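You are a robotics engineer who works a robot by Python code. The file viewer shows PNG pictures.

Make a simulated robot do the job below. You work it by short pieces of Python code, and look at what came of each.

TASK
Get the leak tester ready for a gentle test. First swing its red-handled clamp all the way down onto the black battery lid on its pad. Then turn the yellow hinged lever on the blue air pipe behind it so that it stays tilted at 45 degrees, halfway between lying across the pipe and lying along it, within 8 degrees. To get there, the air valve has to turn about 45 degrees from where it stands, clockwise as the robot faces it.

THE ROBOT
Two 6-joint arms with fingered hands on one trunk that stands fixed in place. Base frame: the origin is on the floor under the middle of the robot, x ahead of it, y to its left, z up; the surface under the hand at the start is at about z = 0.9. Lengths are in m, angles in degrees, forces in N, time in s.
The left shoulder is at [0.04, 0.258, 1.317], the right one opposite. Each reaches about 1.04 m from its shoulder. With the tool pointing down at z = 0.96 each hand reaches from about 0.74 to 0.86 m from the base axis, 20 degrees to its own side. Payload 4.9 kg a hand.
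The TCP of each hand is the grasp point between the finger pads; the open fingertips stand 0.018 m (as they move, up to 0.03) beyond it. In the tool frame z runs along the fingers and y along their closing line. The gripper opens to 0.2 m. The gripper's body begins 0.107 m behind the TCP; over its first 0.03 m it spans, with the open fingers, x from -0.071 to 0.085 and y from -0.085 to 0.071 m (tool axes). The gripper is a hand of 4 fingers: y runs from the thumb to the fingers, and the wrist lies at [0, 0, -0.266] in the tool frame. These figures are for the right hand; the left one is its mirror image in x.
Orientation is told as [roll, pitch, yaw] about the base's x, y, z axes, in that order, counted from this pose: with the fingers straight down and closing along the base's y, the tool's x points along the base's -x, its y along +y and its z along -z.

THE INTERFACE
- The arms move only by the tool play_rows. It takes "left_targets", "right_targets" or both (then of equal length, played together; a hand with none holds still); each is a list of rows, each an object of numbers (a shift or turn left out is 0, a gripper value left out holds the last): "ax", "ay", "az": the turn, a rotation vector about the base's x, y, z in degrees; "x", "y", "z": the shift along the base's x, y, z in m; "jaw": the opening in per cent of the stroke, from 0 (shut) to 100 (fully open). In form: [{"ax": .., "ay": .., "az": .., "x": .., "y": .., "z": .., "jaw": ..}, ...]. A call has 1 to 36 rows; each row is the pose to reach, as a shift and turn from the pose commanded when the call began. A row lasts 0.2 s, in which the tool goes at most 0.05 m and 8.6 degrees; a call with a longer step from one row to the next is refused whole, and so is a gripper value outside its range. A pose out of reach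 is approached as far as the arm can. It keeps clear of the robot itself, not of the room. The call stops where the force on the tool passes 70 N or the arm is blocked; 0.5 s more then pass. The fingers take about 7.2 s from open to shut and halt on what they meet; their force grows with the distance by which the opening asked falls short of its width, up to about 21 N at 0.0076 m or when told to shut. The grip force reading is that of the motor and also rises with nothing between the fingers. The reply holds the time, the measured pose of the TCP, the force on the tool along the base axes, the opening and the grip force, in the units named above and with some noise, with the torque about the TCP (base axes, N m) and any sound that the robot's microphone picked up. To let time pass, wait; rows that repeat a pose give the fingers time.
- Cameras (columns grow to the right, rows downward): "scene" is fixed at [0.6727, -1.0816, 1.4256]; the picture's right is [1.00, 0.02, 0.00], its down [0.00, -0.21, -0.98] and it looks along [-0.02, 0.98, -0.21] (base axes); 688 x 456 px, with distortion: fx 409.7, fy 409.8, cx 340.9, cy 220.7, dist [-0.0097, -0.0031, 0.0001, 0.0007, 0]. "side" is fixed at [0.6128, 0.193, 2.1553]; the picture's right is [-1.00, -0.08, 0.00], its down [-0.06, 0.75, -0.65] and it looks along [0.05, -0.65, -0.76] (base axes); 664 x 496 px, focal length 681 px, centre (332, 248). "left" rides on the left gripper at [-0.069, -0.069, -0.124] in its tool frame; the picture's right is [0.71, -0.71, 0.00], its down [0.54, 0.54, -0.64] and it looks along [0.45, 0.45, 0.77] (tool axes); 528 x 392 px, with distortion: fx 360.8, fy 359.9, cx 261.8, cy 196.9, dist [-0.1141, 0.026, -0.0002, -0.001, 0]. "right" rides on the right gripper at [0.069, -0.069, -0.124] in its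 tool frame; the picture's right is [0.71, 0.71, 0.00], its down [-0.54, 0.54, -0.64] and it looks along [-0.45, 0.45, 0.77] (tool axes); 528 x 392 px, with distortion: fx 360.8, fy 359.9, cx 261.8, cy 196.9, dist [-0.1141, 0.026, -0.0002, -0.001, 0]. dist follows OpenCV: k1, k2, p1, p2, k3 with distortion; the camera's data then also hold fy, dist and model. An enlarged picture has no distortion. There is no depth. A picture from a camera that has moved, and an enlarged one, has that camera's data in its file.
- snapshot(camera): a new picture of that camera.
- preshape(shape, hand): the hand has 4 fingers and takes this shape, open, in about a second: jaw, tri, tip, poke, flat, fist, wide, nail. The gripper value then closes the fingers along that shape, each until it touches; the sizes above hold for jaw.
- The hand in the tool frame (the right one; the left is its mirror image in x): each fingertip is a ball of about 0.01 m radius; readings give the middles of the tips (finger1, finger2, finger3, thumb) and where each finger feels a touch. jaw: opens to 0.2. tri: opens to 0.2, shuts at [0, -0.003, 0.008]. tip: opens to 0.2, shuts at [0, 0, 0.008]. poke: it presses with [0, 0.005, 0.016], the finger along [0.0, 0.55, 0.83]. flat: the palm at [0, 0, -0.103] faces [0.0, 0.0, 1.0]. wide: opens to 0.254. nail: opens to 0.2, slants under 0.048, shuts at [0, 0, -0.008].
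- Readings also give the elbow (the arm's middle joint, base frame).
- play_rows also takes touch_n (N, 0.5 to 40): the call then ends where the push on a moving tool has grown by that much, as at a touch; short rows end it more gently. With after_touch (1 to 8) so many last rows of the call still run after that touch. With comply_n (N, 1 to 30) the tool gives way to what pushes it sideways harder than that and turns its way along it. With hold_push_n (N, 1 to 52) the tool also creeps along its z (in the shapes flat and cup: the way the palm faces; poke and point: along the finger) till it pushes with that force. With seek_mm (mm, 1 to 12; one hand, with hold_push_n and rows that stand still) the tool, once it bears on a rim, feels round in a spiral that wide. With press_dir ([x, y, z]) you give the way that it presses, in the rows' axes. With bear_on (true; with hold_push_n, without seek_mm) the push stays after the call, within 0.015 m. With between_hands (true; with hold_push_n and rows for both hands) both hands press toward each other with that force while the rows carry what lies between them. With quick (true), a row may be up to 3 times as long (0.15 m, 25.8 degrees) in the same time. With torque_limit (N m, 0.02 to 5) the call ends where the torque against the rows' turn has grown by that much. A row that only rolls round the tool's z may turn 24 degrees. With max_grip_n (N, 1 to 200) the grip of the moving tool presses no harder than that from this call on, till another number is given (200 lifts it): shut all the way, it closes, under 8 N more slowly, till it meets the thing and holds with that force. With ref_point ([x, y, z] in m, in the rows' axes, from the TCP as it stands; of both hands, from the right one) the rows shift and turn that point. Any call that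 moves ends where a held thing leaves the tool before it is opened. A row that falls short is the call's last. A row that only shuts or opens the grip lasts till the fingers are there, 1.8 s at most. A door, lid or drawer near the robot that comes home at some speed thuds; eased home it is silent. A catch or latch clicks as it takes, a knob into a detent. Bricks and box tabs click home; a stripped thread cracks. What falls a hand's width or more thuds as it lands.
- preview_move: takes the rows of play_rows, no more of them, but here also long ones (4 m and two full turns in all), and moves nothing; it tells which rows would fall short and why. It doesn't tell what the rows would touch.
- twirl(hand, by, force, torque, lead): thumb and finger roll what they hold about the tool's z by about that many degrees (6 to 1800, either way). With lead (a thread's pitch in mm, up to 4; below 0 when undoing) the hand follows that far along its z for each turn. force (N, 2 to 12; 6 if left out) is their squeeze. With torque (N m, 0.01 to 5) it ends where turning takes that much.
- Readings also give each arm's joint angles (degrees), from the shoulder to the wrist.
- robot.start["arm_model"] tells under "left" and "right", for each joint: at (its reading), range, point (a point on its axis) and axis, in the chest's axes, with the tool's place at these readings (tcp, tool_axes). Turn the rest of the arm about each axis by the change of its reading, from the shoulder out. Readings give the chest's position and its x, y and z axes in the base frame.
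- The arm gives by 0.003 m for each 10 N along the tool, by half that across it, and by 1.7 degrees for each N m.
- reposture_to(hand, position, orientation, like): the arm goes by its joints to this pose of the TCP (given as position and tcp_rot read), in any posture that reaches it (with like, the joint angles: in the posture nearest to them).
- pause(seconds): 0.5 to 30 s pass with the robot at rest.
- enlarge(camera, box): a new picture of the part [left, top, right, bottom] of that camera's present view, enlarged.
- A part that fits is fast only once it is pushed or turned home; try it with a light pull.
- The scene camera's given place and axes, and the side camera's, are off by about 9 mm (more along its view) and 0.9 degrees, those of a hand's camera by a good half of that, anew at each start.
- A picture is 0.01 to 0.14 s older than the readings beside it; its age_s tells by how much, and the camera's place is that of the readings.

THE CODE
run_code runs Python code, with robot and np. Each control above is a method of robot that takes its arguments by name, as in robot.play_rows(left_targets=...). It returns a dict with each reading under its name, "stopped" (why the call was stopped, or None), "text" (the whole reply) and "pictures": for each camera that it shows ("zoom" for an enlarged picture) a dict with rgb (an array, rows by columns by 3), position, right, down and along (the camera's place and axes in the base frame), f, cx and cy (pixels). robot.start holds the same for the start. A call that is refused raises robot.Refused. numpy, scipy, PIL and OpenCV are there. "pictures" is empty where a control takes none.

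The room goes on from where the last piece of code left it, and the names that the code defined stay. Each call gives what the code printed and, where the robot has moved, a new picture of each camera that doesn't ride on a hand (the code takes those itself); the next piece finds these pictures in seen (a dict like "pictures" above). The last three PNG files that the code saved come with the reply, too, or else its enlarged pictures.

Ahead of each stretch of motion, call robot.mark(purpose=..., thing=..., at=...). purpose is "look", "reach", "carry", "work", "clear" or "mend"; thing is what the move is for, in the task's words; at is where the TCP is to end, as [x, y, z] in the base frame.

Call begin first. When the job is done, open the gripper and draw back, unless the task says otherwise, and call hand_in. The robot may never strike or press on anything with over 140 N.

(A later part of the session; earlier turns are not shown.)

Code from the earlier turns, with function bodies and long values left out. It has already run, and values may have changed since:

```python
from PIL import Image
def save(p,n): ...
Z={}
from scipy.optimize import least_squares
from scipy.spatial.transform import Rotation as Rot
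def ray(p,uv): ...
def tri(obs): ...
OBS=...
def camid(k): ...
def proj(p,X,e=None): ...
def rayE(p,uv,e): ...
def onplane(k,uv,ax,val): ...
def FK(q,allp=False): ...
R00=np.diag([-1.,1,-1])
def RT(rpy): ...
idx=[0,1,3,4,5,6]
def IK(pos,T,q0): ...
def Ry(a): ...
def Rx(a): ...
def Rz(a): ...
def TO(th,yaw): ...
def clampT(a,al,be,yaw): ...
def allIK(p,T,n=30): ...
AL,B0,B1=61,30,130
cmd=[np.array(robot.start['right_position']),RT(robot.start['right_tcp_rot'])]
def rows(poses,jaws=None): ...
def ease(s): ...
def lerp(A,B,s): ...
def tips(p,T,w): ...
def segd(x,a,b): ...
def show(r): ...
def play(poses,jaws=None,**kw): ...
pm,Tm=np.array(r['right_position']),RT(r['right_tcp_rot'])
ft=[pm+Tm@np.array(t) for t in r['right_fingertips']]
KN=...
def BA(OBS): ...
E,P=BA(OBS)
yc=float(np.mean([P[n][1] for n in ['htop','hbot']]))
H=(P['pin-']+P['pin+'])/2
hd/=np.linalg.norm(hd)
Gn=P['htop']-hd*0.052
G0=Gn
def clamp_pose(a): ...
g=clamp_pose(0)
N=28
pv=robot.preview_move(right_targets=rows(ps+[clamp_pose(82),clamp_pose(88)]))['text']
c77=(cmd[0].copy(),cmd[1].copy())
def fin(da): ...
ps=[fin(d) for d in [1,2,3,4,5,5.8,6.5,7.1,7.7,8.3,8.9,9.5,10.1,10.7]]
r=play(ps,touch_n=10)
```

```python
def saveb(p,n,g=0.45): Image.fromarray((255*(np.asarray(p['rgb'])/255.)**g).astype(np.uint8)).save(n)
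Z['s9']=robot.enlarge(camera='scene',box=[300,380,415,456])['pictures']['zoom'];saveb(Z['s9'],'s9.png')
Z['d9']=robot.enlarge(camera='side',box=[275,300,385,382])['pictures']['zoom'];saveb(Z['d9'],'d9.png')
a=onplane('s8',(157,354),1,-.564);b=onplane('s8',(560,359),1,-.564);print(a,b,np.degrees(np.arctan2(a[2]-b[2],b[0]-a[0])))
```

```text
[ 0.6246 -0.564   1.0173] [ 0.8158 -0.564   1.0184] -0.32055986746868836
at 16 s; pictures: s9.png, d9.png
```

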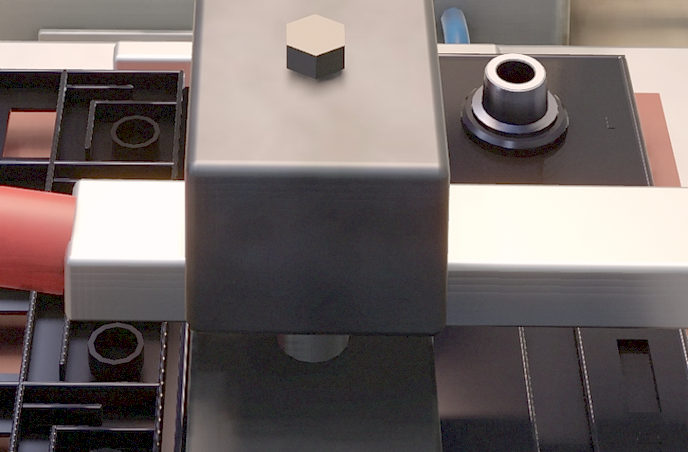

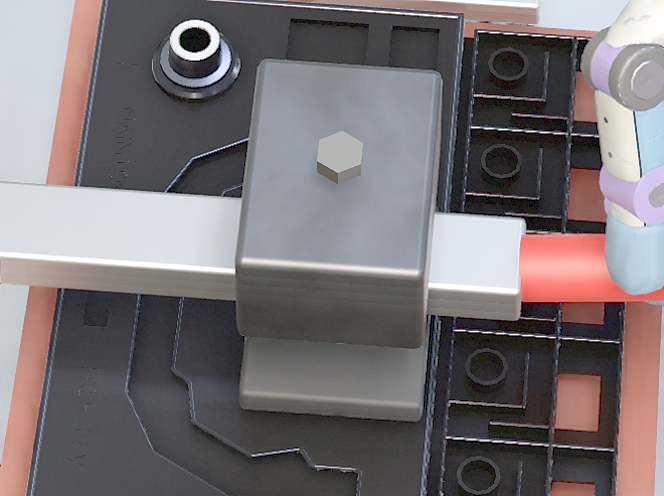

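```python
print('stem',onplane('d2',(308,313),2,1.181),onplane('d2',(356,317),2,1.181))
for uv in [(392,290),(392,348),(406,297),(378,297)]: print('tip',onplane('s2',uv,1,-.468))
print('stem s',onplane('s2',(330,179),1,-.369),onplane('s2',(330,216),1,-.369))
V=np.array([0.9564,-0.3695,1.181])
def valve_pose(a,back=0):
    T=Rx(a)@Rz(6)@TO(78,135);return V+Rx(a)@np.array([0,-0.064,0])-T[:,2]*(0.008+back),T
qv=np.array([47,17,0,65,-150,40,-80.])
for a,b in [(0,0.1),(0,.06),(0,0),(22,0),(45,0),(45,.06)]:
    qq,e=IK(*valve_pose(a,b),qv);print(a,b,valve_pose(a,b)[0],qq.round(0),round(e,3),FK(qq,1)[2][5])
BOX={'weight':([.645,-.59,.97],[.712,-.51,1.068]),'arm':([.51,-.565,.99],[.86,-.535,1.035]),'cheeks':([.82,-.585,.95],[.86,-.51,1.03]),
'plate':([.55,-.72,.9],[.87,-.38,.993]),'boxlow':([.59,-.34,.9],[.775,-.15,1.02]),'boxtop':([.695,-.34,.9],[.775,-.15,1.06]),
'table':([.37,-.8,.8],[1.04,1,.9]),'wall':([1.035,-2,0],[1.2,2,3]),'pipe':([.98,-.39,1.1],[1.02,-.35,2]),'lever':([.952,-.47,1.17],[.961,-.355,1.192])}
def body(q,w):
    p,T,pts=FK(q,1);r=w/2+.01;S=[]
    for d in [(1,0),(0,1),(-1,0),(0,-1)]:
        for rr,z,rad in [(r,.008,.012),(r+.022,-.008,.013),(r+.04,-.045,.014),(.055,-.115,.028)]: S.append((p+T@np.array([d[0]*rr,d[1]*rr,z]),rad,'f'))
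    S.append((p+T@np.array([.069,-.069,-.124]),.025,'cam'));S.append((p+T@np.array([0,0,-.16]),.06,'palm'));S.append((pts[5],.07,'wrist'))
    for s in np.linspace(0,.85,6): S.append((pts[3]+(pts[5]-pts[3])*s,.06,'fore'))
    return S
def clear(q,w,skip=()):
    best=(9,)
    for c,rad,nm in body(q,w):
        for n,(a,b) in BOX.items():
            if n in skip: continue
            d=np.linalg.norm(c-np.clip(c,a,b))-rad
            if d<best[0]: best=(round(float(d),3),nm,n)
    return best
qn=np.array(r['right_joint angles'])
print('now',clear(qn,.058,('arm',)))
for up,bk in [(0.05,.07),(0.10,.07)]:
    pr=cmd[0]-cmd[1][:,2]*bk+np.array([0.02,0,up]);qa,e=IK(pr,cmd[1],qn);print('retreat',pr,qa.round(0),e)
    qb,e=IK(*valve_pose(0,.07),qv)
    for s in np.linspace(0,1,11):
        qq=qa+(qb-qa)*s;print('  ',FK(qq)[0],FK(qq)[1][:,2].round(2),clear(qq,.058))
```

```text
stem [ 0.982  -0.3694  1.181 ] [ 0.9641 -0.3693  1.181 ]
tip [ 0.956  -0.468   1.1911]
tip [ 0.9578 -0.468   1.1741]
tip [ 0.96   -0.468   1.1891]
tip [ 0.9524 -0.468   1.189 ]
stem s [ 0.9794 -0.369   1.1888] [ 0.9807 -0.369   1.1765]
0 0.1 [ 0.8513 -0.4445  1.2035] [  33.   31.    0.   89. -154.   53.  -67.] 0.0 [ 0.5929 -0.4717  1.2588]
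0 0.06 [ 0.8903 -0.4405  1.1951] [  39.   26.    0.   80. -154.   51.  -72.] 0.0 [ 0.6318 -0.4676  1.2505]
0 0 [ 0.9486 -0.4343  1.1827] [  48.   21.    0.   65. -152.   45.  -80.] 0.0 [ 0.6902 -0.4615  1.238 ]
22 0 [ 0.9486 -0.4302  1.1583] [  46.   22.    0.   62. -137.   40.  -69.] 0.0 [ 0.6902 -0.4761  1.1994]
45 0 [ 0.9486 -0.4165  1.1363] [  44.   21.    0.   59. -120.   35.  -60.] 0.0 [ 0.6902 -0.4748  1.1563]
45 0.06 [ 0.8903 -0.4297  1.1408] [  33.   27.    0.   74. -124.   36.  -48.] 0.0 [ 0.6318 -0.488   1.1608]
now (-0.01, 'f', 'plate')
retreat [ 0.5553 -0.598   1.1081] [-23. 100.   0.  70. -37.  86. -92.] 1.695342421252906e-11
   [ 0.5553 -0.598   1.1081] [ 0.43  0.73 -0.54] (0.04, 'f', 'arm')
   [ 0.5496 -0.612   1.0713] [ 0.45  0.67 -0.59] (0.036, 'f', 'arm')
   [ 0.556  -0.6182  1.0367] [ 0.48  0.61 -0.62] (0.007, 'f', 'plate')
   [ 0.5746 -0.6169  1.0077] [ 0.53  0.55 -0.65] (-0.012, 'f', 'plate')
   [ 0.6051 -0.6086  0.9877] [ 0.58  0.49 -0.65] (-0.013, 'f', 'plate')
   [ 0.6457 -0.5937  0.9801] [ 0.64  0.43 -0.64] (-0.014, 'f', 'plate')
   [ 0.6938 -0.5729  0.9877] [ 0.71  0.36 -0.61] (-0.016, 'f', 'arm')
   [ 0.7459 -0.5466  1.0126] [ 0.79  0.29 -0.55] (-0.019, 'palm', 'weight')
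   [ 0.7976 -0.5155  1.056 ] [ 0.86  0.23 -0.46] (-0.028, 'f', 'weight')
   [ 0.8441 -0.4802  1.118 ] [ 0.92  0.16 -0.35] (0.025, 'f', 'weight')
   [ 0.8805 -0.4415  1.1972] [ 0.97  0.1  -0.21] (0.051, 'f', 'lever')
retreat [ 0.5553 -0.598   1.1581] [-11.  96.   0.  71. -49.  91. -84.] 1.8470449610610262e-12
   [ 0.5553 -0.598   1.1581] [ 0.43  0.73 -0.54] (0.083, 'f', 'arm')
   [ 0.5612 -0.6089  1.1158] [ 0.46  0.67 -0.58] (0.054, 'f', 'arm')
   [ 0.5765 -0.6131  1.0784] [ 0.5   0.61 -0.62] (0.035, 'f', 'plate')
   [ 0.6009 -0.6106  1.0484] [ 0.55  0.54 -0.63] (0.001, 'f', 'plate')
   [ 0.6336 -0.602   1.0282] [ 0.61  0.48 -0.64] (-0.013, 'f', 'plate')
   [ 0.6732 -0.5874  1.0199] [ 0.67  0.41 -0.62] (-0.014, 'f', 'plate')
   [ 0.7174 -0.5673  1.0252] [ 0.74  0.34 -0.58] (-0.014, 'f', 'plate')
   [ 0.7635 -0.5422  1.0455] [ 0.81  0.28 -0.52] (-0.014, 'f', 'weight')
   [ 0.8083 -0.5124  1.0812] [ 0.87  0.22 -0.44] (-0.01, 'f', 'arm')
   [ 0.8485 -0.4786  1.1321] [ 0.93  0.16 -0.33] (0.038, 'f', 'weight')
   [ 0.8805 -0.4415  1.1972] [ 0.97  0.1  -0.21] (0.051, 'f', 'lever')
at 16 s; pictures: none, as the robot has not moved
```

```python
from scipy.optimize import minimize
pb=(cmd[0]-cmd[1][:,2]*0.05,cmd[1]);q1,e=IK(*pb,qn);print(q1.round(1),e)
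qb,e=IK(*valve_pose(0,.07),qv)
def mk(x): return np.array([x[0],101,0,x[1],x[2],x[3],x[4]])
def path(qa): return [q1+(qa-q1)*s for s in np.linspace(0,1,7)]+[qa+(qb-qa)*s for s in np.linspace(0,1,9)[1:]]
def cost(x):
    F=[FK(q) for q in path(mk(x))];p=np.array([f[0] for f in F])
    L=np.linalg.norm(np.diff(p,axis=0),axis=1).sum()
    A=sum(Rot.from_matrix(F[i+1][1]@F[i][1].T).magnitude() for i in range(len(F)-1))
    return L+0.1*A+300*(np.maximum(0,1.172-p[6:,2])**2).sum()
S=minimize(cost,[5,95,-100,70,-80],method='Nelder-Mead',options=dict(maxiter=500))
qa=mk(S.x);print(qa.round(1),S.fun)
for qq in path(qa): print('  ',FK(qq)[0],FK(qq)[1][:,2].round(2),qq.round(0),clear(qq,.06))
```

```text
[-28.8  98.5   0.   72.5 -32.5  80.1 -95.1] 2.4518807987944327e-10
[ -16.3  101.     0.    97.8   -7.2   10.6 -103.1] 0.6146694361069193
   [ 0.5439 -0.5835  1.0474] [ 0.43  0.73 -0.54] [-29.  98.   0.  73. -33.  80. -95.] (0.005, 'f', 'arm')
   [ 0.5806 -0.5711  1.0574] [ 0.52  0.67 -0.54] [-27.  99.   0.  77. -28.  69. -96.] (-0.005, 'f', 'arm')
   [ 0.6154 -0.5598  1.073 ] [ 0.61  0.6  -0.52] [-25.  99.   0.  81. -24.  57. -98.] (-0.012, 'f', 'weight')
   [ 0.647  -0.5496  1.0933] [ 0.69  0.53 -0.48] [-23. 100.   0.  85. -20.  45. -99.] (-0.003, 'f', 'arm')
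   [ 0.6741 -0.5409  1.1172] [ 0.77  0.46 -0.44] [ -20.  100.    0.   89.  -16.   34. -100.] (-0.013, 'f', 'weight')
   [ 0.696  -0.5337  1.1436] [ 0.84  0.37 -0.39] [ -18.  101.    0.   94.  -11.   22. -102.] (0.009, 'f', 'weight')
   [ 0.7119 -0.5281  1.1714] [ 0.9   0.28 -0.33] [ -16.  101.    0.   98.   -7.   11. -103.] (0.034, 'f', 'weight')
   [ 0.7111 -0.5393  1.1891] [ 0.92  0.31 -0.25] [-10.  92.   0.  96. -26.  16. -99.] (0.048, 'f', 'weight')
   [ 0.7145 -0.5456  1.194 ] [ 0.92  0.33 -0.2 ] [ -3.  83.   0.  94. -44.  21. -95.] (0.053, 'f', 'weight')
   [ 0.7253 -0.546   1.1897] [ 0.93  0.33 -0.17] [  4.  73.   0.  92. -62.  26. -91.] (0.051, 'f', 'weight')
   [ 0.7449 -0.5398  1.1811] [ 0.94  0.31 -0.16] [ 11.  64.   0.  90. -81.  31. -87.] (0.044, 'f', 'weight')
   [ 0.7729 -0.5266  1.1731] [ 0.95  0.28 -0.16] [ 17.  55.   0.  88. -99.  36. -83.] (0.042, 'f', 'weight')
   [ 0.8072 -0.5058  1.1706] [ 0.96  0.23 -0.17] [  24.   46.    0.   86. -117.   41.  -79.] (0.054, 'f', 'weight')
   [ 0.8444 -0.4773  1.1775] [ 0.97  0.17 -0.19] [  31.   37.    0.   85. -136.   46.  -75.] (0.067, 'f', 'weight')
   [ 0.8805 -0.4415  1.1972] [ 0.97  0.1  -0.21] [  37.   28.    0.   83. -154.   51.  -71.] (0.051, 'f', 'lever')
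at 16 s; pictures: none, as the robot has not moved
```

```python
pb=(cmd[0]-cmd[1][:,2]*0.045+np.array([0.005,0,0.006]),cmd[1]);q1,e=IK(*pb,qn);print(q1.round(1),e)
def cost(x):
    Q=path(mk(x));F=[FK(q) for q in Q];p=np.array([f[0] for f in F])
    L=np.linalg.norm(np.diff(p,axis=0),axis=1).sum()
    A=sum(Rot.from_matrix(F[i+1][1]@F[i][1].T).magnitude() for i in range(len(F)-1))
    need=[0,.018,.035,.05,.06]+[.07]*8
    c=sum(max(0,n-clear(q,.06)[0])**2 for n,q in zip(need[1:],Q[1:13]))
    return L+0.1*A+300*(np.maximum(0,1.175-p[6:,2])**2).sum()+600*c+1e-3*max(0,35-x[3])**2
S=minimize(cost,[10,95,-80,50,-90],method='Nelder-Mead',options=dict(maxfev=300))
qa=mk(S.x);print(qa.round(1),S.fun)
for qq in path(qa): print('  ',FK(qq)[0],FK(qq)[1][:,2].round(2),qq.round(0),clear(qq,.06))
```

```text
[-32.  101.7   0.   72.3 -27.5  79.4 -97. ] 3.849608945070297e-15
[ 12.5 101.    0.   86.7 -57.7  67.  -63.3] 0.8638707600531879
   [ 0.551  -0.5798  1.0507] [ 0.43  0.73 -0.54] [-32. 102.   0.  72. -27.  79. -97.] (0.001, 'f', 'arm')
   [ 0.5722 -0.5704  1.0933] [ 0.45  0.7  -0.55] [-25. 102.   0.  75. -33.  77. -91.] (0.014, 'f', 'arm')
   [ 0.5908 -0.5627  1.1392] [ 0.48  0.68 -0.56] [-17. 101.   0.  77. -38.  75. -86.] (0.047, 'f', 'weight')
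   [ 0.6062 -0.5565  1.1885] [ 0.52  0.64 -0.56] [-10. 101.   0.  80. -43.  73. -80.] (0.091, 'f', 'weight')
   [ 0.6179 -0.5517  1.2412] [ 0.57  0.6  -0.56] [ -2. 101.   0.  82. -48.  71. -75.] (0.131, 'f', 'weight')
   [ 0.6253 -0.548   1.2973] [ 0.64  0.55 -0.54] [  5. 101.   0.  84. -53.  69. -69.] (0.177, 'f', 'weight')
   [ 0.6274 -0.5451  1.3567] [ 0.7  0.5 -0.5] [ 13. 101.   0.  87. -58.  67. -63.] (0.231, 'f', 'weight')
   [ 0.649  -0.5713  1.318 ] [ 0.76  0.45 -0.48] [ 16.  92.   0.  86. -70.  65. -64.] (0.188, 'f', 'weight')
   [ 0.6755 -0.5863  1.2808] [ 0.8   0.39 -0.45] [ 19.  83.   0.  86. -82.  63. -65.] (0.151, 'f', 'weight')
   [ 0.7064 -0.5898  1.2472] [ 0.84  0.34 -0.42] [ 22.  73.   0.  85. -94.  61. -66.] (0.119, 'f', 'weight')
   [ 0.7406 -0.5817  1.2192] [ 0.88  0.28 -0.39] [  25.   64.    0.   85. -106.   59.  -67.] (0.092, 'f', 'weight')
   [ 0.7768 -0.5621  1.1988] [ 0.91  0.23 -0.35] [  28.   55.    0.   84. -118.   57.  -68.] (0.072, 'f', 'weight')
   [ 0.8135 -0.5316  1.1875] [ 0.93  0.18 -0.31] [  31.   46.    0.   84. -130.   55.  -69.] (0.071, 'f', 'weight')
   [ 0.8487 -0.4911  1.1866] [ 0.96  0.14 -0.26] [  34.   37.    0.   83. -142.   53.  -70.] (0.082, 'f', 'weight')
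   [ 0.8805 -0.4415  1.1972] [ 0.97  0.1  -0.21] [  37.   28.    0.   83. -154.   51.  -71.] (0.051, 'f', 'lever')
at 16 s; pictures: none, as the robot has not moved
```

```python
zt=cmd[1][:,2]
back=[(cmd[0]-zt*b+np.array([dx,0,dz]),cmd[1]) for b,dx,dz in [(.008,0,0),(.022,.001,.001),(.04,.005,.008),(.055,.014,.026)]]
q1,e=IK(*back[-1],qn);print(q1.round(1),e)
pv_pre=valve_pose(0,.075);pv_pre=(pv_pre[0]+np.array([0,0,.008]),pv_pre[1]);qb,e=IK(*pv_pre,qv)
for x in [[-3,96,-45,32,-85],[0,96,-50,35,-80]]:
    qa=mk(x);print(qa)
    for qq in path(qa): print('  ',FK(qq)[0],FK(qq)[1][:,2].round(2),qq.round(0),clear(qq,.06))
rise=[FK(q1+(qa-q1)*s) for s in [.11,.24,.38,.52,.66,.79,.9,.97,1]]
print(robot.preview_move(right_targets=rows(back+rise))['text'])
print(robot.preview_move(right_targets=rows(back+rise+[FK(qa+(qb-qa)*s) for s in np.linspace(0,1,11)[1:]]))['text'])
```

```text
[-29.1 101.9   0.   71.1 -30.1  82.  -95.2] 1.3010950886139082e-10
[ -3 101   0  96 -45  32 -85]
   [ 0.5557 -0.5871  1.0761] [ 0.43  0.73 -0.54] [-29. 102.   0.  71. -30.  82. -95.] (0.01, 'f', 'arm')
   [ 0.5793 -0.576   1.0859] [ 0.47  0.67 -0.58] [-25. 102.   0.  75. -33.  74. -94.] (0.009, 'f', 'arm')
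   [ 0.6045 -0.5652  1.1032] [ 0.52  0.61 -0.6 ] [-20. 102.   0.  79. -35.  65. -92.] (0.013, 'f', 'weight')
   [ 0.6302 -0.5539  1.1286] [ 0.59  0.55 -0.59] [-16. 101.   0.  84. -38.  57. -90.] (0.025, 'f', 'weight')
   [ 0.6548 -0.5413  1.1626] [ 0.67  0.49 -0.56] [-12. 101.   0.  88. -40.  49. -88.] (0.038, 'f', 'weight')
   [ 0.6766 -0.5267  1.2052] [ 0.75  0.44 -0.5 ] [ -7. 101.   0.  92. -43.  40. -87.] (0.077, 'f', 'weight')
   [ 0.6935 -0.5093  1.2558] [ 0.82  0.4  -0.4 ] [ -3. 101.   0.  96. -45.  32. -85.] (0.128, 'f', 'weight')
   [ 0.6981 -0.5329  1.2481] [ 0.85  0.37 -0.36] [  2.  92.   0.  95. -59.  35. -83.] (0.12, 'f', 'weight')
   [ 0.7087 -0.549   1.2355] [ 0.88  0.34 -0.33] [  7.  83.   0.  93. -72.  37. -81.] (0.11, 'f', 'weight')
   [ 0.7258 -0.5565  1.2206] [ 0.91  0.31 -0.29] [ 12.  74.   0.  92. -86.  40. -79.] (0.096, 'f', 'weight')
   [ 0.7491 -0.5542  1.2062] [ 0.93  0.26 -0.27] [  17.   65.    0.   90. -100.   42.  -78.] (0.082, 'f', 'weight')
   [ 0.7776 -0.5417  1.1951] [ 0.94  0.22 -0.25] [  22.   55.    0.   89. -113.   45.  -76.] (0.071, 'f', 'weight')
   [ 0.8097 -0.5186  1.19  ] [ 0.96  0.18 -0.23] [  27.   46.    0.   87. -127.   47.  -74.] (0.077, 'f', 'weight')
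   [ 0.8433 -0.4852  1.1931] [ 0.97  0.14 -0.22] [  32.   37.    0.   86. -141.   50.  -72.] (0.085, 'f', 'weight')
   [ 0.8757 -0.442   1.2063] [ 0.97  0.1  -0.21] [  37.   28.    0.   84. -155.   52.  -70.] (0.059, 'f', 'lever')
[  0 101   0  96 -50  35 -80]
   [ 0.5557 -0.5871  1.0761] [ 0.43  0.73 -0.54] [-29. 102.   0.  71. -30.  82. -95.] (0.01, 'f', 'arm')
   [ 0.5787 -0.5759  1.0886] [ 0.46  0.67 -0.58] [-24. 102.   0.  75. -33.  74. -93.] (0.012, 'f', 'arm')
   [ 0.6034 -0.5653  1.1087] [ 0.52  0.61 -0.6 ] [-19. 102.   0.  79. -37.  66. -90.] (0.018, 'f', 'weight')
   [ 0.6287 -0.5544  1.1373] [ 0.58  0.55 -0.6 ] [-15. 101.   0.  84. -40.  59. -88.] (0.033, 'f', 'weight')
   [ 0.6529 -0.5423  1.1748] [ 0.66  0.49 -0.57] [-10. 101.   0.  88. -43.  51. -85.] (0.051, 'f', 'weight')
   [ 0.6741 -0.5279  1.2213] [ 0.74  0.44 -0.51] [ -5. 101.   0.  92. -47.  43. -83.] (0.094, 'f', 'weight')
   [ 0.6898 -0.5104  1.2762] [ 0.82  0.4  -0.41] [  0. 101.   0.  96. -50.  35. -80.] (0.149, 'f', 'weight')
   [ 0.6963 -0.535   1.2656] [ 0.85  0.37 -0.37] [  5.  92.   0.  95. -63.  37. -79.] (0.138, 'f', 'weight')
   [ 0.7085 -0.5519  1.2506] [ 0.88  0.33 -0.33] [  9.  83.   0.  93. -76.  39. -78.] (0.124, 'f', 'weight')
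   [ 0.7267 -0.5597  1.2336] [ 0.91  0.29 -0.3 ] [ 14.  74.   0.  92. -89.  42. -76.] (0.109, 'f', 'weight')
   [ 0.7505 -0.5574  1.2173] [ 0.93  0.25 -0.27] [  19.   65.    0.   90. -102.   44.  -75.] (0.093, 'f', 'weight')
   [ 0.7791 -0.5446  1.204 ] [ 0.94  0.21 -0.25] [  23.   55.    0.   89. -115.   46.  -74.] (0.08, 'f', 'weight')
   [ 0.8108 -0.5208  1.1964] [ 0.96  0.17 -0.23] [  28.   46.    0.   87. -128.   48.  -73.] (0.083, 'f', 'weight')
   [ 0.8438 -0.4864  1.1965] [ 0.97  0.14 -0.22] [  33.   37.    0.   86. -142.   50.  -71.] (0.088, 'f', 'weight')
   [ 0.8757 -0.442   1.2063] [ 0.97  0.1  -0.21] [  37.   28.    0.   84. -155.   52.  -70.] (0.059, 'f', 'lever')
every row is in reach
right fingertips at the last pose, as now bent (base frame): [[0.707, -0.531, 1.277], [0.691, -0.52, 1.255], [0.684, -0.499, 1.267], [0.696, -0.499, 1.29]]
right hand would fall short: row 19, 20, 21, 22, 23 (row 19: joint 6 at its end (1 is at the shoulder); short by 0.023 m and 2.0 degrees; another posture of the arm reaches the last pose)
right fingertips at the last pose, as now bent (base frame): [[0.887, -0.465, 1.215], [0.88, -0.456, 1.188], [0.877, -0.432, 1.193], [0.882, -0.43, 1.219]]
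at 16 s; pictures: scene, side
```

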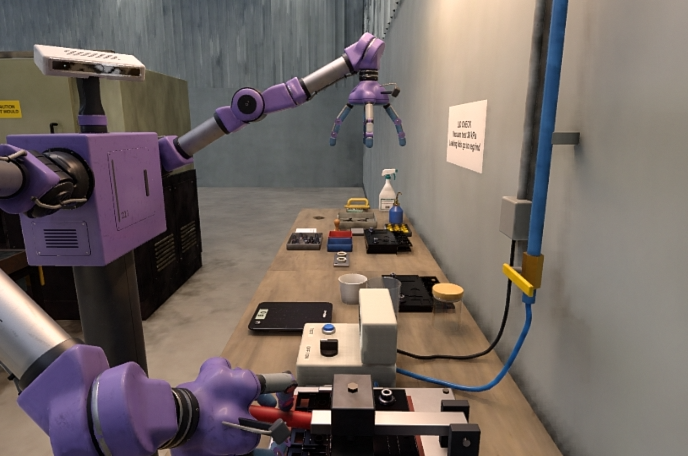

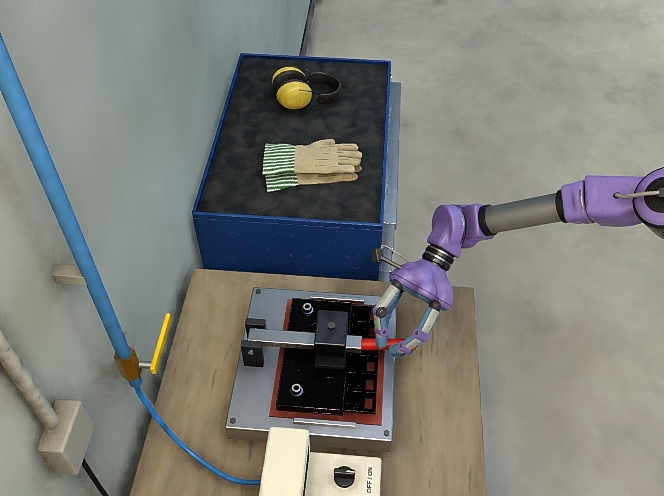

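```python
A=back[-1];Bp=FK(qa);C=np.array([0.585,-0.605,1.16])
rise=[]
for s in [.16,.33,.5,.66,.8,.91,.98,1]:
    rise.append(((1-s)**2*A[0]+2*s*(1-s)*C+s*s*Bp[0],lerp(A,Bp,s**1.6)[1]))
qq=qn;ok=True
for i,(p,T) in enumerate(back+rise):
    qq,e=IK(p,T,qq);c=clear(qq,.062);print(p,qq.round(0),round(e,3),c);ok&=e<1e-3 and qq[1]>97 and (i<4 or c[0]>.02)
pv=robot.preview_move(right_targets=rows(back+rise))['text'];print(pv)
assert ok and 'every row is in reach' in pv
robot.mark(purpose='clear',thing='red-handled clamp',at=[float(v) for v in Bp[0]])
ps=[(cmd[0].copy(),cmd[1].copy())]+back+rise
r=play(ps,[32]*len(ps))
Z['s10']=robot.enlarge(camera='scene',box=[260,306,490,456])['pictures']['zoom'];save(Z['s10'],'s10.png')
Z['d10']=robot.enlarge(camera='side',box=[220,250,460,430])['pictures']['zoom'];save(Z['d10'],'d10.png')
Z['r10']=robot.enlarge(camera='right',box=[0,0,528,392])['pictures']['zoom'];save(Z['r10'],'r10.png')
```

```text
[ 0.5619 -0.553   1.0247] [ -40.  107.    0.   75.  -15.   74. -102.] 0.0 (-0.012, 'f', 'arm')
[ 0.5569 -0.5632  1.0333] [ -37.  105.    0.   74.  -20.   76. -100.] 0.0 (-0.012, 'f', 'arm')
[ 0.5532 -0.5762  1.05  ] [-33. 102.   0.  73. -26.  79. -97.] 0.0 (-0.002, 'f', 'arm')
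[ 0.5557 -0.5871  1.0761] [-29. 102.   0.  71. -30.  82. -95.] 0.0 (0.01, 'f', 'arm')
[ 0.567  -0.5899  1.1037] [-24. 101.   0.  72. -34.  81. -93.] 0.0 (0.03, 'f', 'arm')
[ 0.5833 -0.5866  1.135 ] [-13.  96.   0.  75. -45.  78. -86.] 0.0 (0.051, 'f', 'weight')
[ 0.6039 -0.5769  1.1681] [ -0.  90.   0.  79. -59.  76. -80.] 0.023 (0.072, 'f', 'weight')
[ 0.6273 -0.5617  1.2009] [  4.  90.   0.  83. -62.  69. -79.] 0.047 (0.083, 'f', 'weight')
[ 0.6509 -0.5437  1.231 ] [  7.  90.   0.  88. -65.  60. -76.] 0.043 (0.102, 'f', 'weight')
[ 0.6716 -0.5265  1.2555] [  8.  90.   0.  93. -68.  51. -73.] 0.011 (0.126, 'f', 'weight')
[ 0.6857 -0.5141  1.2716] [ 16.  81.   0.  95. -86.  55. -69.] 0.0 (0.143, 'f', 'weight')
[ 0.6898 -0.5104  1.2762] [ 18.  79.   0.  96. -89.  56. -69.] 0.0 (0.148, 'f', 'weight')
right hand would fall short: row 8, 9, 10 (row 8: the arm can't take that pose from this posture; short by 0.042 m and 10.0 degrees; another posture of the arm reaches the last pose)
right fingertips at the last pose, as now bent (base frame): [[0.707, -0.531, 1.277], [0.691, -0.52, 1.255], [0.684, -0.499, 1.267], [0.696, -0.499, 1.29]]
Traceback (most recent call last):
  File "code21", line 9, in <module>
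    assert ok and 'every row is in reach' in pv
           ^^^^^^^^^^^^^^^^^^^^^^^^^^^^^^^^^^^^
AssertionError
at 16 s; pictures: scene, side
```

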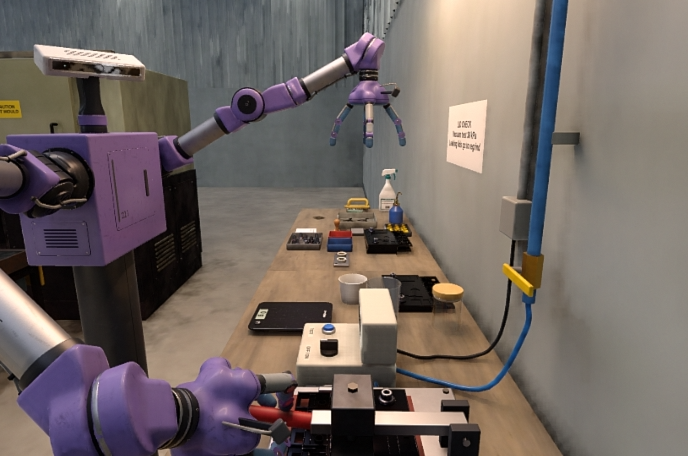

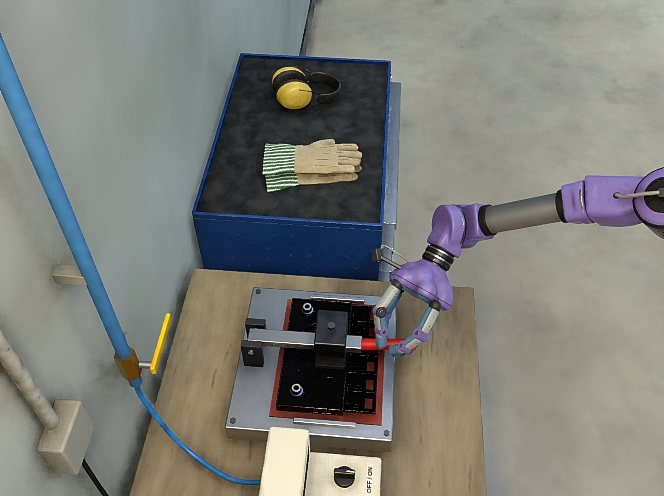

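```python
rise=[]
for s in [.1,.22,.35,.48,.61,.73,.84,.93,.98,1]:
    qq=q1+(qa-q1)*s**1.25;qq[0]=q1[0]+(qa[0]-q1[0])*(1-(1-s)**1.35);rise.append(FK(qq))
qq=qn;ok=True;last=cmd
for i,(p,T) in enumerate(back+rise):
    qq,e=IK(p,T,qq);c=clear(qq,.062);st=np.linalg.norm(p-last[0]);an=np.degrees(Rot.from_matrix(T@last[1].T).magnitude());last=(p,T)
    print(p,qq.round(0),round(e,3),c,round(st,3),round(an,1));ok&=e<1e-3 and qq[1]>97 and (i<4 or c[0]>.018) and st<.049 and an<8.5
pv=robot.preview_move(right_targets=rows(back+rise))['text'];print(pv)
assert ok and 'every row is in reach' in pv
robot.mark(purpose='clear',thing='red-handled clamp',at=[float(v) for v in Bp[0]])
ps=[(cmd[0].copy(),cmd[1].copy())]+back+rise
r=play(ps,[32]*len(ps))
Z['s10']=robot.enlarge(camera='scene',box=[260,306,490,456])['pictures']['zoom'];save(Z['s10'],'s10.png')
Z['d10']=robot.enlarge(camera='side',box=[220,250,460,430])['pictures']['zoom'];save(Z['d10'],'d10.png')
Z['r10']=robot.enlarge(camera='right',box=[0,0,528,392])['pictures']['zoom'];save(Z['r10'],'r10.png')
```

```text
[ 0.5619 -0.553   1.0247] [ -40.  107.    0.   75.  -15.   74. -102.] 0.0 (-0.012, 'f', 'arm') 0.008 0.0
[ 0.5569 -0.5632  1.0333] [ -37.  105.    0.   74.  -20.   76. -100.] 0.0 (-0.012, 'f', 'arm') 0.014 0.0
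[ 0.5532 -0.5762  1.05  ] [-33. 102.   0.  73. -26.  79. -97.] 0.0 (-0.002, 'f', 'arm') 0.022 0.0
[ 0.5557 -0.5871  1.0761] [-29. 102.   0.  71. -30.  82. -95.] 0.0 (0.01, 'f', 'arm') 0.028 0.0
[ 0.572  -0.5832  1.0999] [-25. 102.   0.  72. -31.  79. -94.] 0.0 (0.023, 'f', 'arm') 0.029 4.3
[ 0.5908 -0.577   1.1241] [-21. 102.   0.  75. -33.  75. -93.] 0.0 (0.035, 'f', 'weight') 0.031 5.7
[ 0.6105 -0.5694  1.149 ] [-16. 102.   0.  78. -35.  69. -91.] 0.0 (0.056, 'f', 'weight') 0.033 6.7
[ 0.6296 -0.5611  1.1742] [-12. 102.   0.  81. -38.  63. -89.] 0.0 (0.062, 'f', 'weight') 0.033 7.2
[ 0.6477 -0.5517  1.2003] [ -8. 101.   0.  85. -41.  57. -87.] 0.0 (0.075, 'f', 'weight') 0.033 7.5
[ 0.6631 -0.5416  1.2254] [ -5. 101.   0.  88. -44.  50. -85.] 0.0 (0.096, 'f', 'weight') 0.031 7.2
[ 0.6756 -0.5306  1.2484] [ -2. 101.   0.  91. -46.  44. -83.] 0.0 (0.119, 'f', 'weight') 0.028 6.7
[ 0.6843 -0.5199  1.2659] [ -1. 101.   0.  94. -48.  39. -81.] 0.0 (0.137, 'f', 'weight') 0.022 5.4
[ 0.6884 -0.5132  1.274 ] [ -0. 101.   0.  95. -50.  36. -80.] 0.0 (0.146, 'f', 'weight') 0.011 2.9
[ 0.6898 -0.5104  1.2762] [ -0. 101.   0.  96. -50.  35. -80.] 0.0 (0.148, 'f', 'weight') 0.004 1.1
every row is in reach
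right fingertips at the last pose, as now bent (base frame): [[0.707, -0.531, 1.277], [0.691, -0.52, 1.255], [0.684, -0.499, 1.267], [0.696, -0.499, 1.29]]
stopped None t 21.1
   t: 21.1
   right_position: [0.6924, -0.5114, 1.2762]
   right_tcp_rot: [-62.0, 26.0, 128.7]
   right_force: [0.2, 0.4, 0.4]
   right_ft_torque: [-0.02, 0.03, -0.01]
   right_width: 0.0639
   right_grip_force: 0.0
   right_shape: jaw
   right_fingertips: [[0.0424, -0.0001, 0.0075], [0.0, 0.042, 0.0078], [-0.0429, 0.0, 0.0086], [-0.0002, -0.0397, 0.008]]
   right_joint angles: [-1.6, 103.2, 0.0, 95.6, -46.2, 34.0, -82.0]
   right_elbow: [0.0744, -0.6211, 1.4012]
   right joints allow a turn about the tool's z of: [250.0, -90.0]
at 21 s; pictures: scene, side, s10.png, d10.png, r10.png
```

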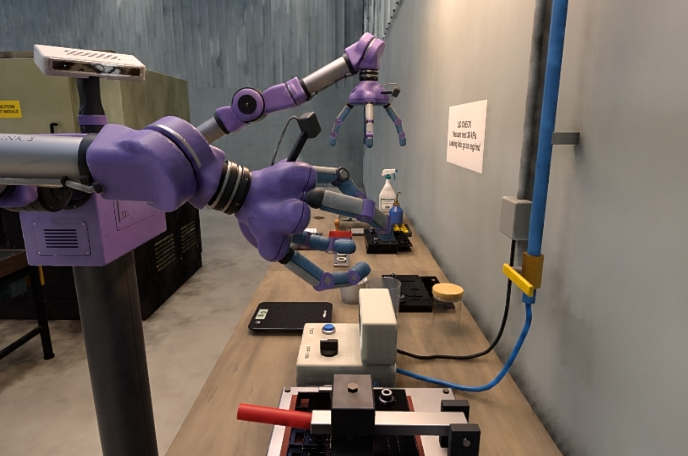

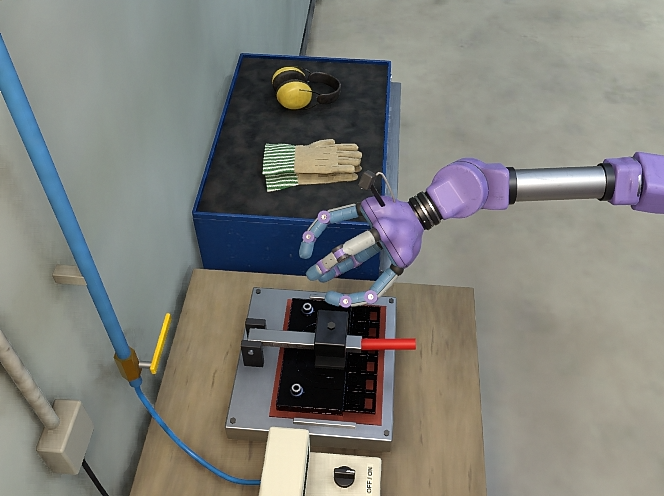

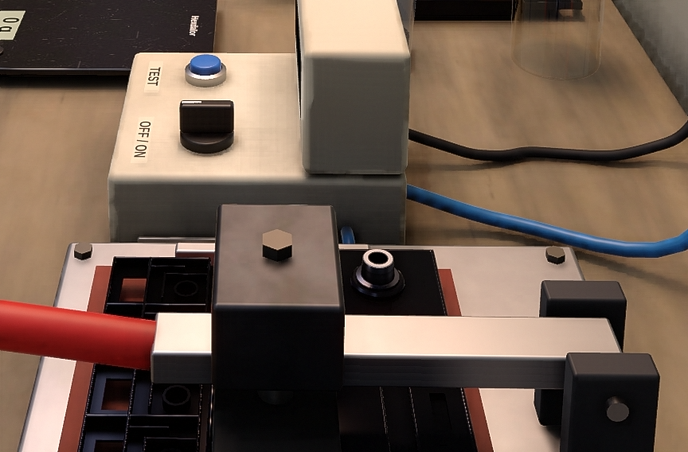

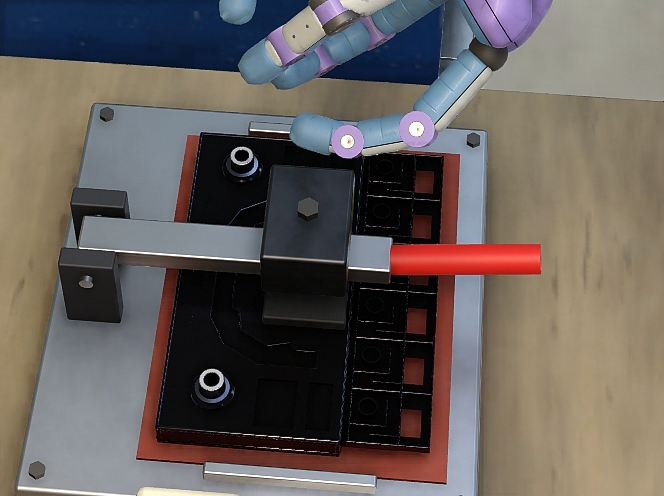

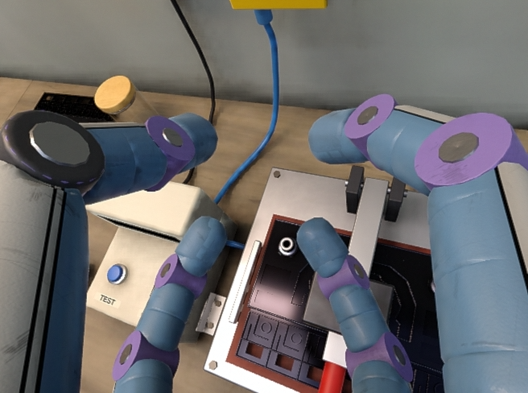

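```python
def rpy(T): return [float(v) for v in Rot.from_matrix(T@R00.T).as_euler('xyz',degrees=True)]
print(rpy(cmd[1]),rpy(pv_pre[1]))
robot.mark(purpose='reach',thing='yellow lever of the air valve',at=[float(v) for v in valve_pose(0)[0]])
r=robot.reposture_to(hand='right',position=[float(v) for v in pv_pre[0]],orientation=rpy(pv_pre[1]),like=[float(v) for v in qb])
show(r);cmd[0],cmd[1]=pv_pre[0].copy(),pv_pre[1].copy();print(cmd[0])
Z['r11']=robot.enlarge(camera='right',box=[0,0,528,392])['pictures']['zoom'];save(Z['r11'],'r11.png')
Z['s11']=robot.enlarge(camera='scene',box=[420,215,570,315])['pictures']['zoom'];save(Z['s11'],'s11.png')
Z['d11']=robot.enlarge(camera='side',box=[100,280,260,400])['pictures']['zoom'];save(Z['d11'],'d11.png')
for n in ['ltip','lroot']: print(n,proj(Z['r11'],P[n],E[2]))
pm,Tm=np.array(r['right_position']),RT(r['right_tcp_rot'])
ft=[pm+Tm@np.array(t) for t in r['right_fingertips']]
for X in ft: print(X,proj(Z['r11'],X,E[2]),proj(Z['s11'],X,E[0]),proj(Z['d11'],X,E[1]))
```

```text
[-62.69284309177611, 25.742873423431025, 128.40819835179136] [-73.2692024527246, 43.761243907035045, 107.74513356975524]
Traceback (most recent call last):
  File "code23", line 4, in <module>
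    r=robot.reposture_to(hand='right',position=[float(v) for v in pv_pre[0]],orientation=rpy(pv_pre[1]),like=[float(v) for v in qb])
Refused: it found no way there; nothing moved
at 21 s; pictures: scene, side
```

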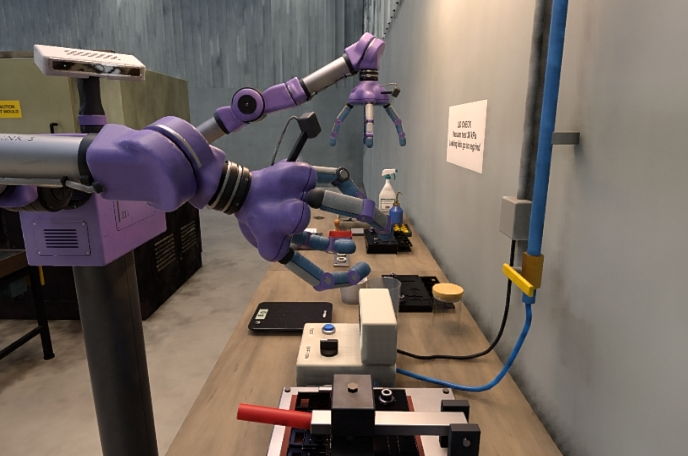

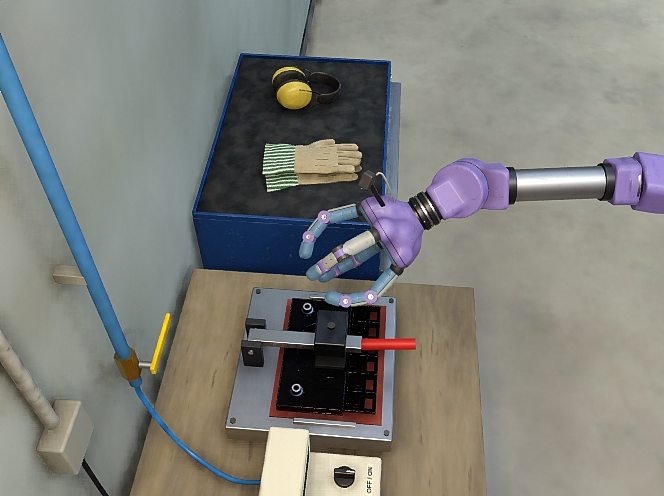

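```python
qa=np.array(r['right_joint angles'])
for s in [.85,.7,.55,.4]:
    qt=qa+(qb-qa)*s;p,T=FK(qt);p=p+np.array([0,0,.012]);qt,e=IK(p,T,qt)
    print(s,p,qt.round(0),min(clear(qa+(qt-qa)*u,.064)[0] for u in np.linspace(0,1,8)))
    try:
        r=robot.reposture_to(hand='right',position=[float(v) for v in p],orientation=rpy(T),like=[float(v) for v in qt])
        show(r);cmd[0],cmd[1]=p.copy(),Rot.from_matrix(T).as_matrix();break
    except robot.Refused as ex: print('refused',ex)
```

```text
0.85 [ 0.8361 -0.4961  1.2061] [  33.   40.    0.   86. -139.   51.  -72.] 0.085
stopped None t 24.1
   t: 24.1
   right_position: [0.8363, -0.4965, 1.2064]
   right_tcp_rot: [-72.0, 42.3, 110.9]
   right_force: [0.3, -0.4, -0.1]
   right_ft_torque: [0.0, 0.03, 0.06]
   right_width: 0.0639
   right_grip_force: 0.1
   right_shape: jaw
   right_fingertips: [[0.0424, -0.0001, 0.0075], [0.0, 0.042, 0.0078], [-0.0417, -0.0007, 0.0077], [-0.0002, -0.0397, 0.008]]
   right_joint angles: [-43.3, 140.4, 0.0, 86.0, -53.4, -33.4, -16.2]
   right_elbow: [0.2591, -0.4938, 1.5017]
at 24 s; pictures: scene, side
```

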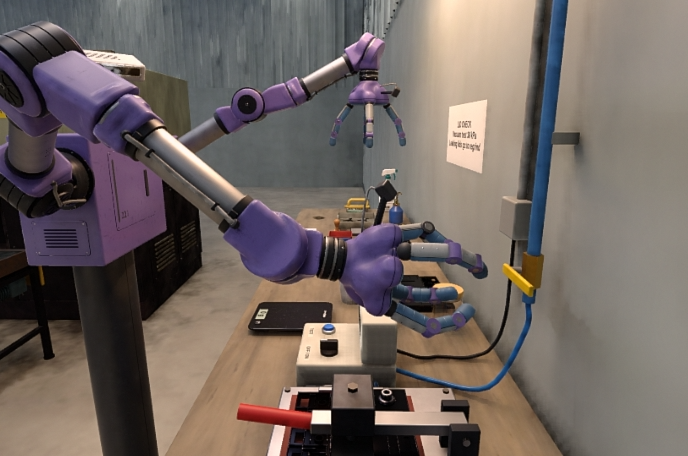

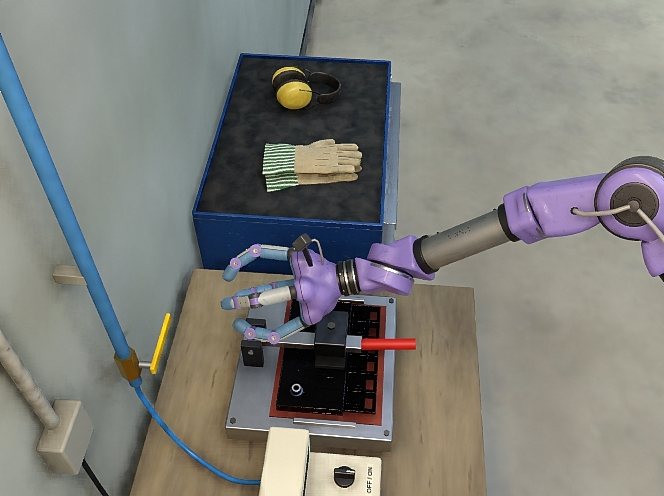

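```python
qa=np.array(r['right_joint angles']);p0=FK(qa)[0]
print(robot.preview_move(right_targets=rows([pv_pre]))['text'])
print(robot.preview_move(right_targets=rows([pv_pre,valve_pose(0)]))['text'])
def evalp(qa,qt):
    p0=FK(qa)[0];p1=FK(qt)[0];Q=[qa+(qt-qa)*u for u in np.linspace(0,1,13)];pp=[FK(q)[0] for q in Q]
    return dict(dev=round(max(segd(x,p0,p1+1e-6) for x in pp),3),sink=round(min(p0[2],p1[2])-min(x[2] for x in pp),3),clr=min(clear(q,.064) for q in Q))
for yaw in [135,45,-45,-135]:
    T=Rz(6)@TO(78,yaw)
    for qt in allIK(pv_pre[0],T,16): print(yaw,qt.round(0),evalp(qa,qt))
Z['r11']=robot.enlarge(camera='right',box=[0,0,528,392])['pictures']['zoom'];save(Z['r11'],'r11.png')
```

```text
right hand would fall short: row 1 (row 1: joint 2 at its end (1 is at the shoulder); short by 0.031 m and 1.0 degrees; another posture of the arm reaches the last pose)
right fingertips at the last pose, as now bent (base frame): [[0.893, -0.47, 1.234], [0.88, -0.471, 1.176], [0.874, -0.413, 1.176], [0.886, -0.412, 1.233]]
right hand would fall short: row 1, 2 (row 1: joint 2 at its end (1 is at the shoulder); short by 0.031 m and 1.0 degrees; another posture of the arm reaches the last pose)
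right fingertips at the last pose, as now bent (base frame): [[0.966, -0.462, 1.21], [0.953, -0.464, 1.152], [0.947, -0.405, 1.153], [0.959, -0.404, 1.209]]
135 [ 37.  28.   0.  84.  53. -52. 138.] {'dev': np.float64(0.418), 'sink': np.float64(0.082), 'clr': (0.037, 'f', 'weight')}
135 [  37.   28.    0.   84. -155.   52.  -70.] {'dev': np.float64(0.254), 'sink': np.float64(0.056), 'clr': (0.023, 'f', 'weight')}
45 [  37.   28.    0.   84.   53.  -52. -132.] {'dev': np.float64(0.418), 'sink': np.float64(0.082), 'clr': (0.02, 'f', 'weight')}
45 [  37.   28.    0.   84. -155.   52.   20.] {'dev': np.float64(0.254), 'sink': np.float64(0.056), 'clr': (0.011, 'f', 'weight')}
-45 [ 37.  28.   0.  84.  53. -52. -42.] {'dev': np.float64(0.418), 'sink': np.float64(0.082), 'clr': (0.003, 'cam', 'weight')}
-135 [  37.   28.    0.   84. -155.   52. -160.] {'dev': np.float64(0.254), 'sink': np.float64(0.056), 'clr': (0.039, 'f', 'weight')}
-135 [ 37.  28.   0.  84.  53. -52.  48.] {'dev': np.float64(0.418), 'sink': np.float64(0.082), 'clr': (0.008, 'cam', 'weight')}
at 24 s; pictures: scene, side, r11.png
```

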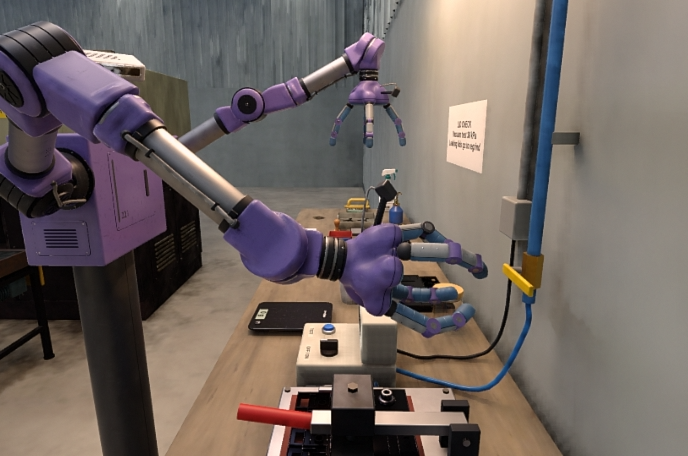

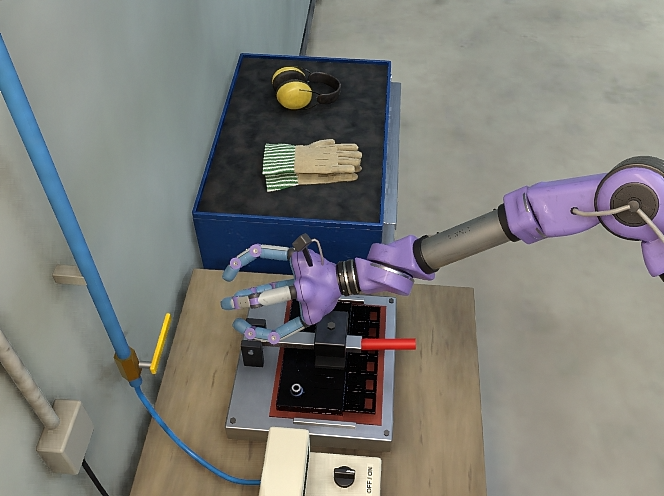

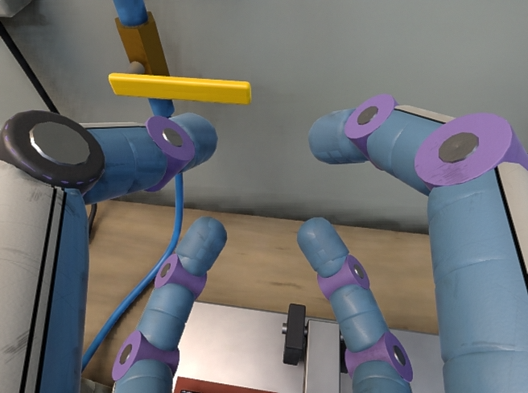

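```python
def cost2(x,sgn):
    qt=np.zeros(7);qt[idx]=x
    Q=[qa+(qt-qa)*u for u in np.linspace(0,1,9)];F=[FK(q) for q in Q];pp=np.array([f[0] for f in F])
    L=np.linalg.norm(np.diff(pp,axis=0),axis=1).sum()+np.linalg.norm(pp[-1]-pv_pre[0])
    A=sum(Rot.from_matrix(F[i+1][1]@F[i][1].T).magnitude() for i in range(8))+Rot.from_matrix(pv_pre[1]@F[-1][1].T).magnitude()
    dev=max(segd(y,pp[0],pp[-1]+1e-6) for y in pp);sink=min(pp[0,2],pp[-1,2])-pp[:,2].min()
    pen=300*max(0,dev-.15)**2+1000*max(0,sink-.02)**2+1000*max(0,1.19-pp[:,2].min())**2+.02*max(0,x[1]-29)**2+.02*max(0,abs(x[3])-138)**2+.02*max(0,x[2]-122)**2+.02*max(0,22-sgn*x[4])**2
    return L+.1*A+pen
cands=[]
for x0,sg in [([25,29,105,-130,45,-70],1),([30,29,90,-100,30,-100],1),([25,29,110,10,-30,130],-1)]:
    S=minimize(cost2,x0,args=(sg,),method='Nelder-Mead',options=dict(maxfev=700))
    qt=np.zeros(7);qt[idx]=S.x;cands.append(qt);print(qt.round(0),S.fun,evalp(qa,qt))
    for u in np.linspace(0,1,7):
        p,T,pts=FK(qa+(qt-qa)*u,1);print('   ',p,T[:,2].round(2),pts[3])
```

```text
[  23.   29.    0.  106. -138.   22.  -63.] 0.8235387780552299 {'dev': np.float64(0.158), 'sink': np.float64(0.017), 'clr': (0.053, 'f', 'weight')}
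    [ 0.836  -0.4962  1.2055] [ 0.96  0.14 -0.23] [ 0.2611 -0.496   1.5034]
    [ 0.7791 -0.5839  1.2175] [ 0.98  0.09 -0.2 ] [ 0.1729 -0.5748  1.4661]
    [ 0.737  -0.6145  1.2042] [ 0.98  0.08 -0.15] [ 0.1019 -0.621   1.3857]
    [ 0.7233 -0.5931  1.1892] [ 0.99  0.11 -0.08] [ 0.0667 -0.6298  1.2785]
    [ 0.7359 -0.5309  1.1965] [0.99 0.15 0.03] [ 0.0757 -0.6002  1.1682]
    [ 0.7605 -0.4422  1.2425] [0.97 0.2  0.17] [ 0.1249 -0.5353  1.0794]
    [ 0.7765 -0.3422  1.3311] [0.92 0.23 0.31] [ 0.1986 -0.4418  1.0313]
[  23.   29.    0.  106. -138.   22.  -63.] 0.823538787743084 {'dev': np.float64(0.158), 'sink': np.float64(0.017), 'clr': (0.053, 'f', 'weight')}
    [ 0.836  -0.4962  1.2055] [ 0.96  0.14 -0.23] [ 0.2611 -0.496   1.5034]
    [ 0.7791 -0.5839  1.2175] [ 0.98  0.09 -0.2 ] [ 0.1729 -0.5748  1.4661]
    [ 0.737  -0.6145  1.2042] [ 0.98  0.08 -0.15] [ 0.1019 -0.621   1.3857]
    [ 0.7233 -0.5931  1.1892] [ 0.99  0.11 -0.08] [ 0.0667 -0.6298  1.2785]
    [ 0.7359 -0.5309  1.1965] [0.99 0.15 0.03] [ 0.0757 -0.6002  1.1682]
    [ 0.7605 -0.4422  1.2425] [0.97 0.2  0.17] [ 0.1249 -0.5353  1.0794]
    [ 0.7765 -0.3421  1.3311] [0.92 0.23 0.31] [ 0.1986 -0.4418  1.0313]
[   9.   29.    0.  121.  -58.  -26. -128.] 0.9083051121249232 {'dev': np.float64(0.151), 'sink': np.float64(0.017), 'clr': (0.045, 'f', 'weight')}
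    [ 0.836  -0.4962  1.2055] [ 0.96  0.14 -0.23] [ 0.2611 -0.496   1.5034]
    [ 0.776  -0.5763  1.2063] [ 0.99  0.06 -0.14] [ 0.179  -0.5749  1.4602]
    [ 0.7294 -0.5983  1.1931] [ 1.    0.01 -0.03] [ 0.1073 -0.6211  1.3798]
    [ 0.7043 -0.5728  1.1892] [ 1.   -0.01  0.1 ] [ 0.0615 -0.6297  1.2749]
    [ 0.6951 -0.5168  1.2135] [ 0.97 -0.03  0.25] [ 0.0502 -0.5999  1.1636]
    [ 0.687  -0.4502  1.2738] [ 0.9  -0.07  0.43] [ 0.0735 -0.5346  1.0661]
    [ 0.6636 -0.3915  1.3643] [ 0.79 -0.14  0.59] [ 0.1224 -0.4407  1.0001]
at 24 s; pictures: none, as the robot has not moved
```

```python
moved=False
for qt in [np.array([24,30,0,98,-138,28,-66.]),np.array([23,29,0,106,-138,22,-63.])]:
    ev=evalp(qa,qt);p,T=FK(qt);T=Rot.from_matrix(T).as_matrix();print(qt,p,T[:,2],ev)
    if ev['clr'][0]<.04 or ev['dev']>.195: continue
    print(robot.preview_move(right_targets=rows([(p,T)]))['text'].split('\n')[0])
    robot.mark(purpose='reach',thing='yellow lever of the air valve',at=[float(v) for v in valve_pose(0)[0]])
    try:
        r=robot.reposture_to(hand='right',position=[float(v) for v in p],orientation=rpy(T),like=[float(v) for v in qt])
        show(r);cmd[0],cmd[1]=p.copy(),T;moved=True;break
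    except robot.Refused as ex: print('refused',ex)
```

```text
[  24.   30.    0.   98. -138.   28.  -66.] [ 0.8156 -0.3804  1.2498] [0.9712 0.1988 0.1315] {'dev': np.float64(0.188), 'sink': np.float64(0.042), 'clr': (0.029, 'f', 'weight')}
[  23.   29.    0.  106. -138.   22.  -63.] [ 0.7762 -0.3389  1.3274] [0.9211 0.2341 0.311 ] {'dev': np.float64(0.159), 'sink': np.float64(0.02), 'clr': (0.049, 'f', 'weight')}
right hand would fall short: row 1 (row 1: joint 2 at its end (1 is at the shoulder); short by 0.036 m and 6.0 degrees; another posture of the arm reaches the last pose)
refused it found no way there; nothing moved
at 24 s; pictures: scene, side
```

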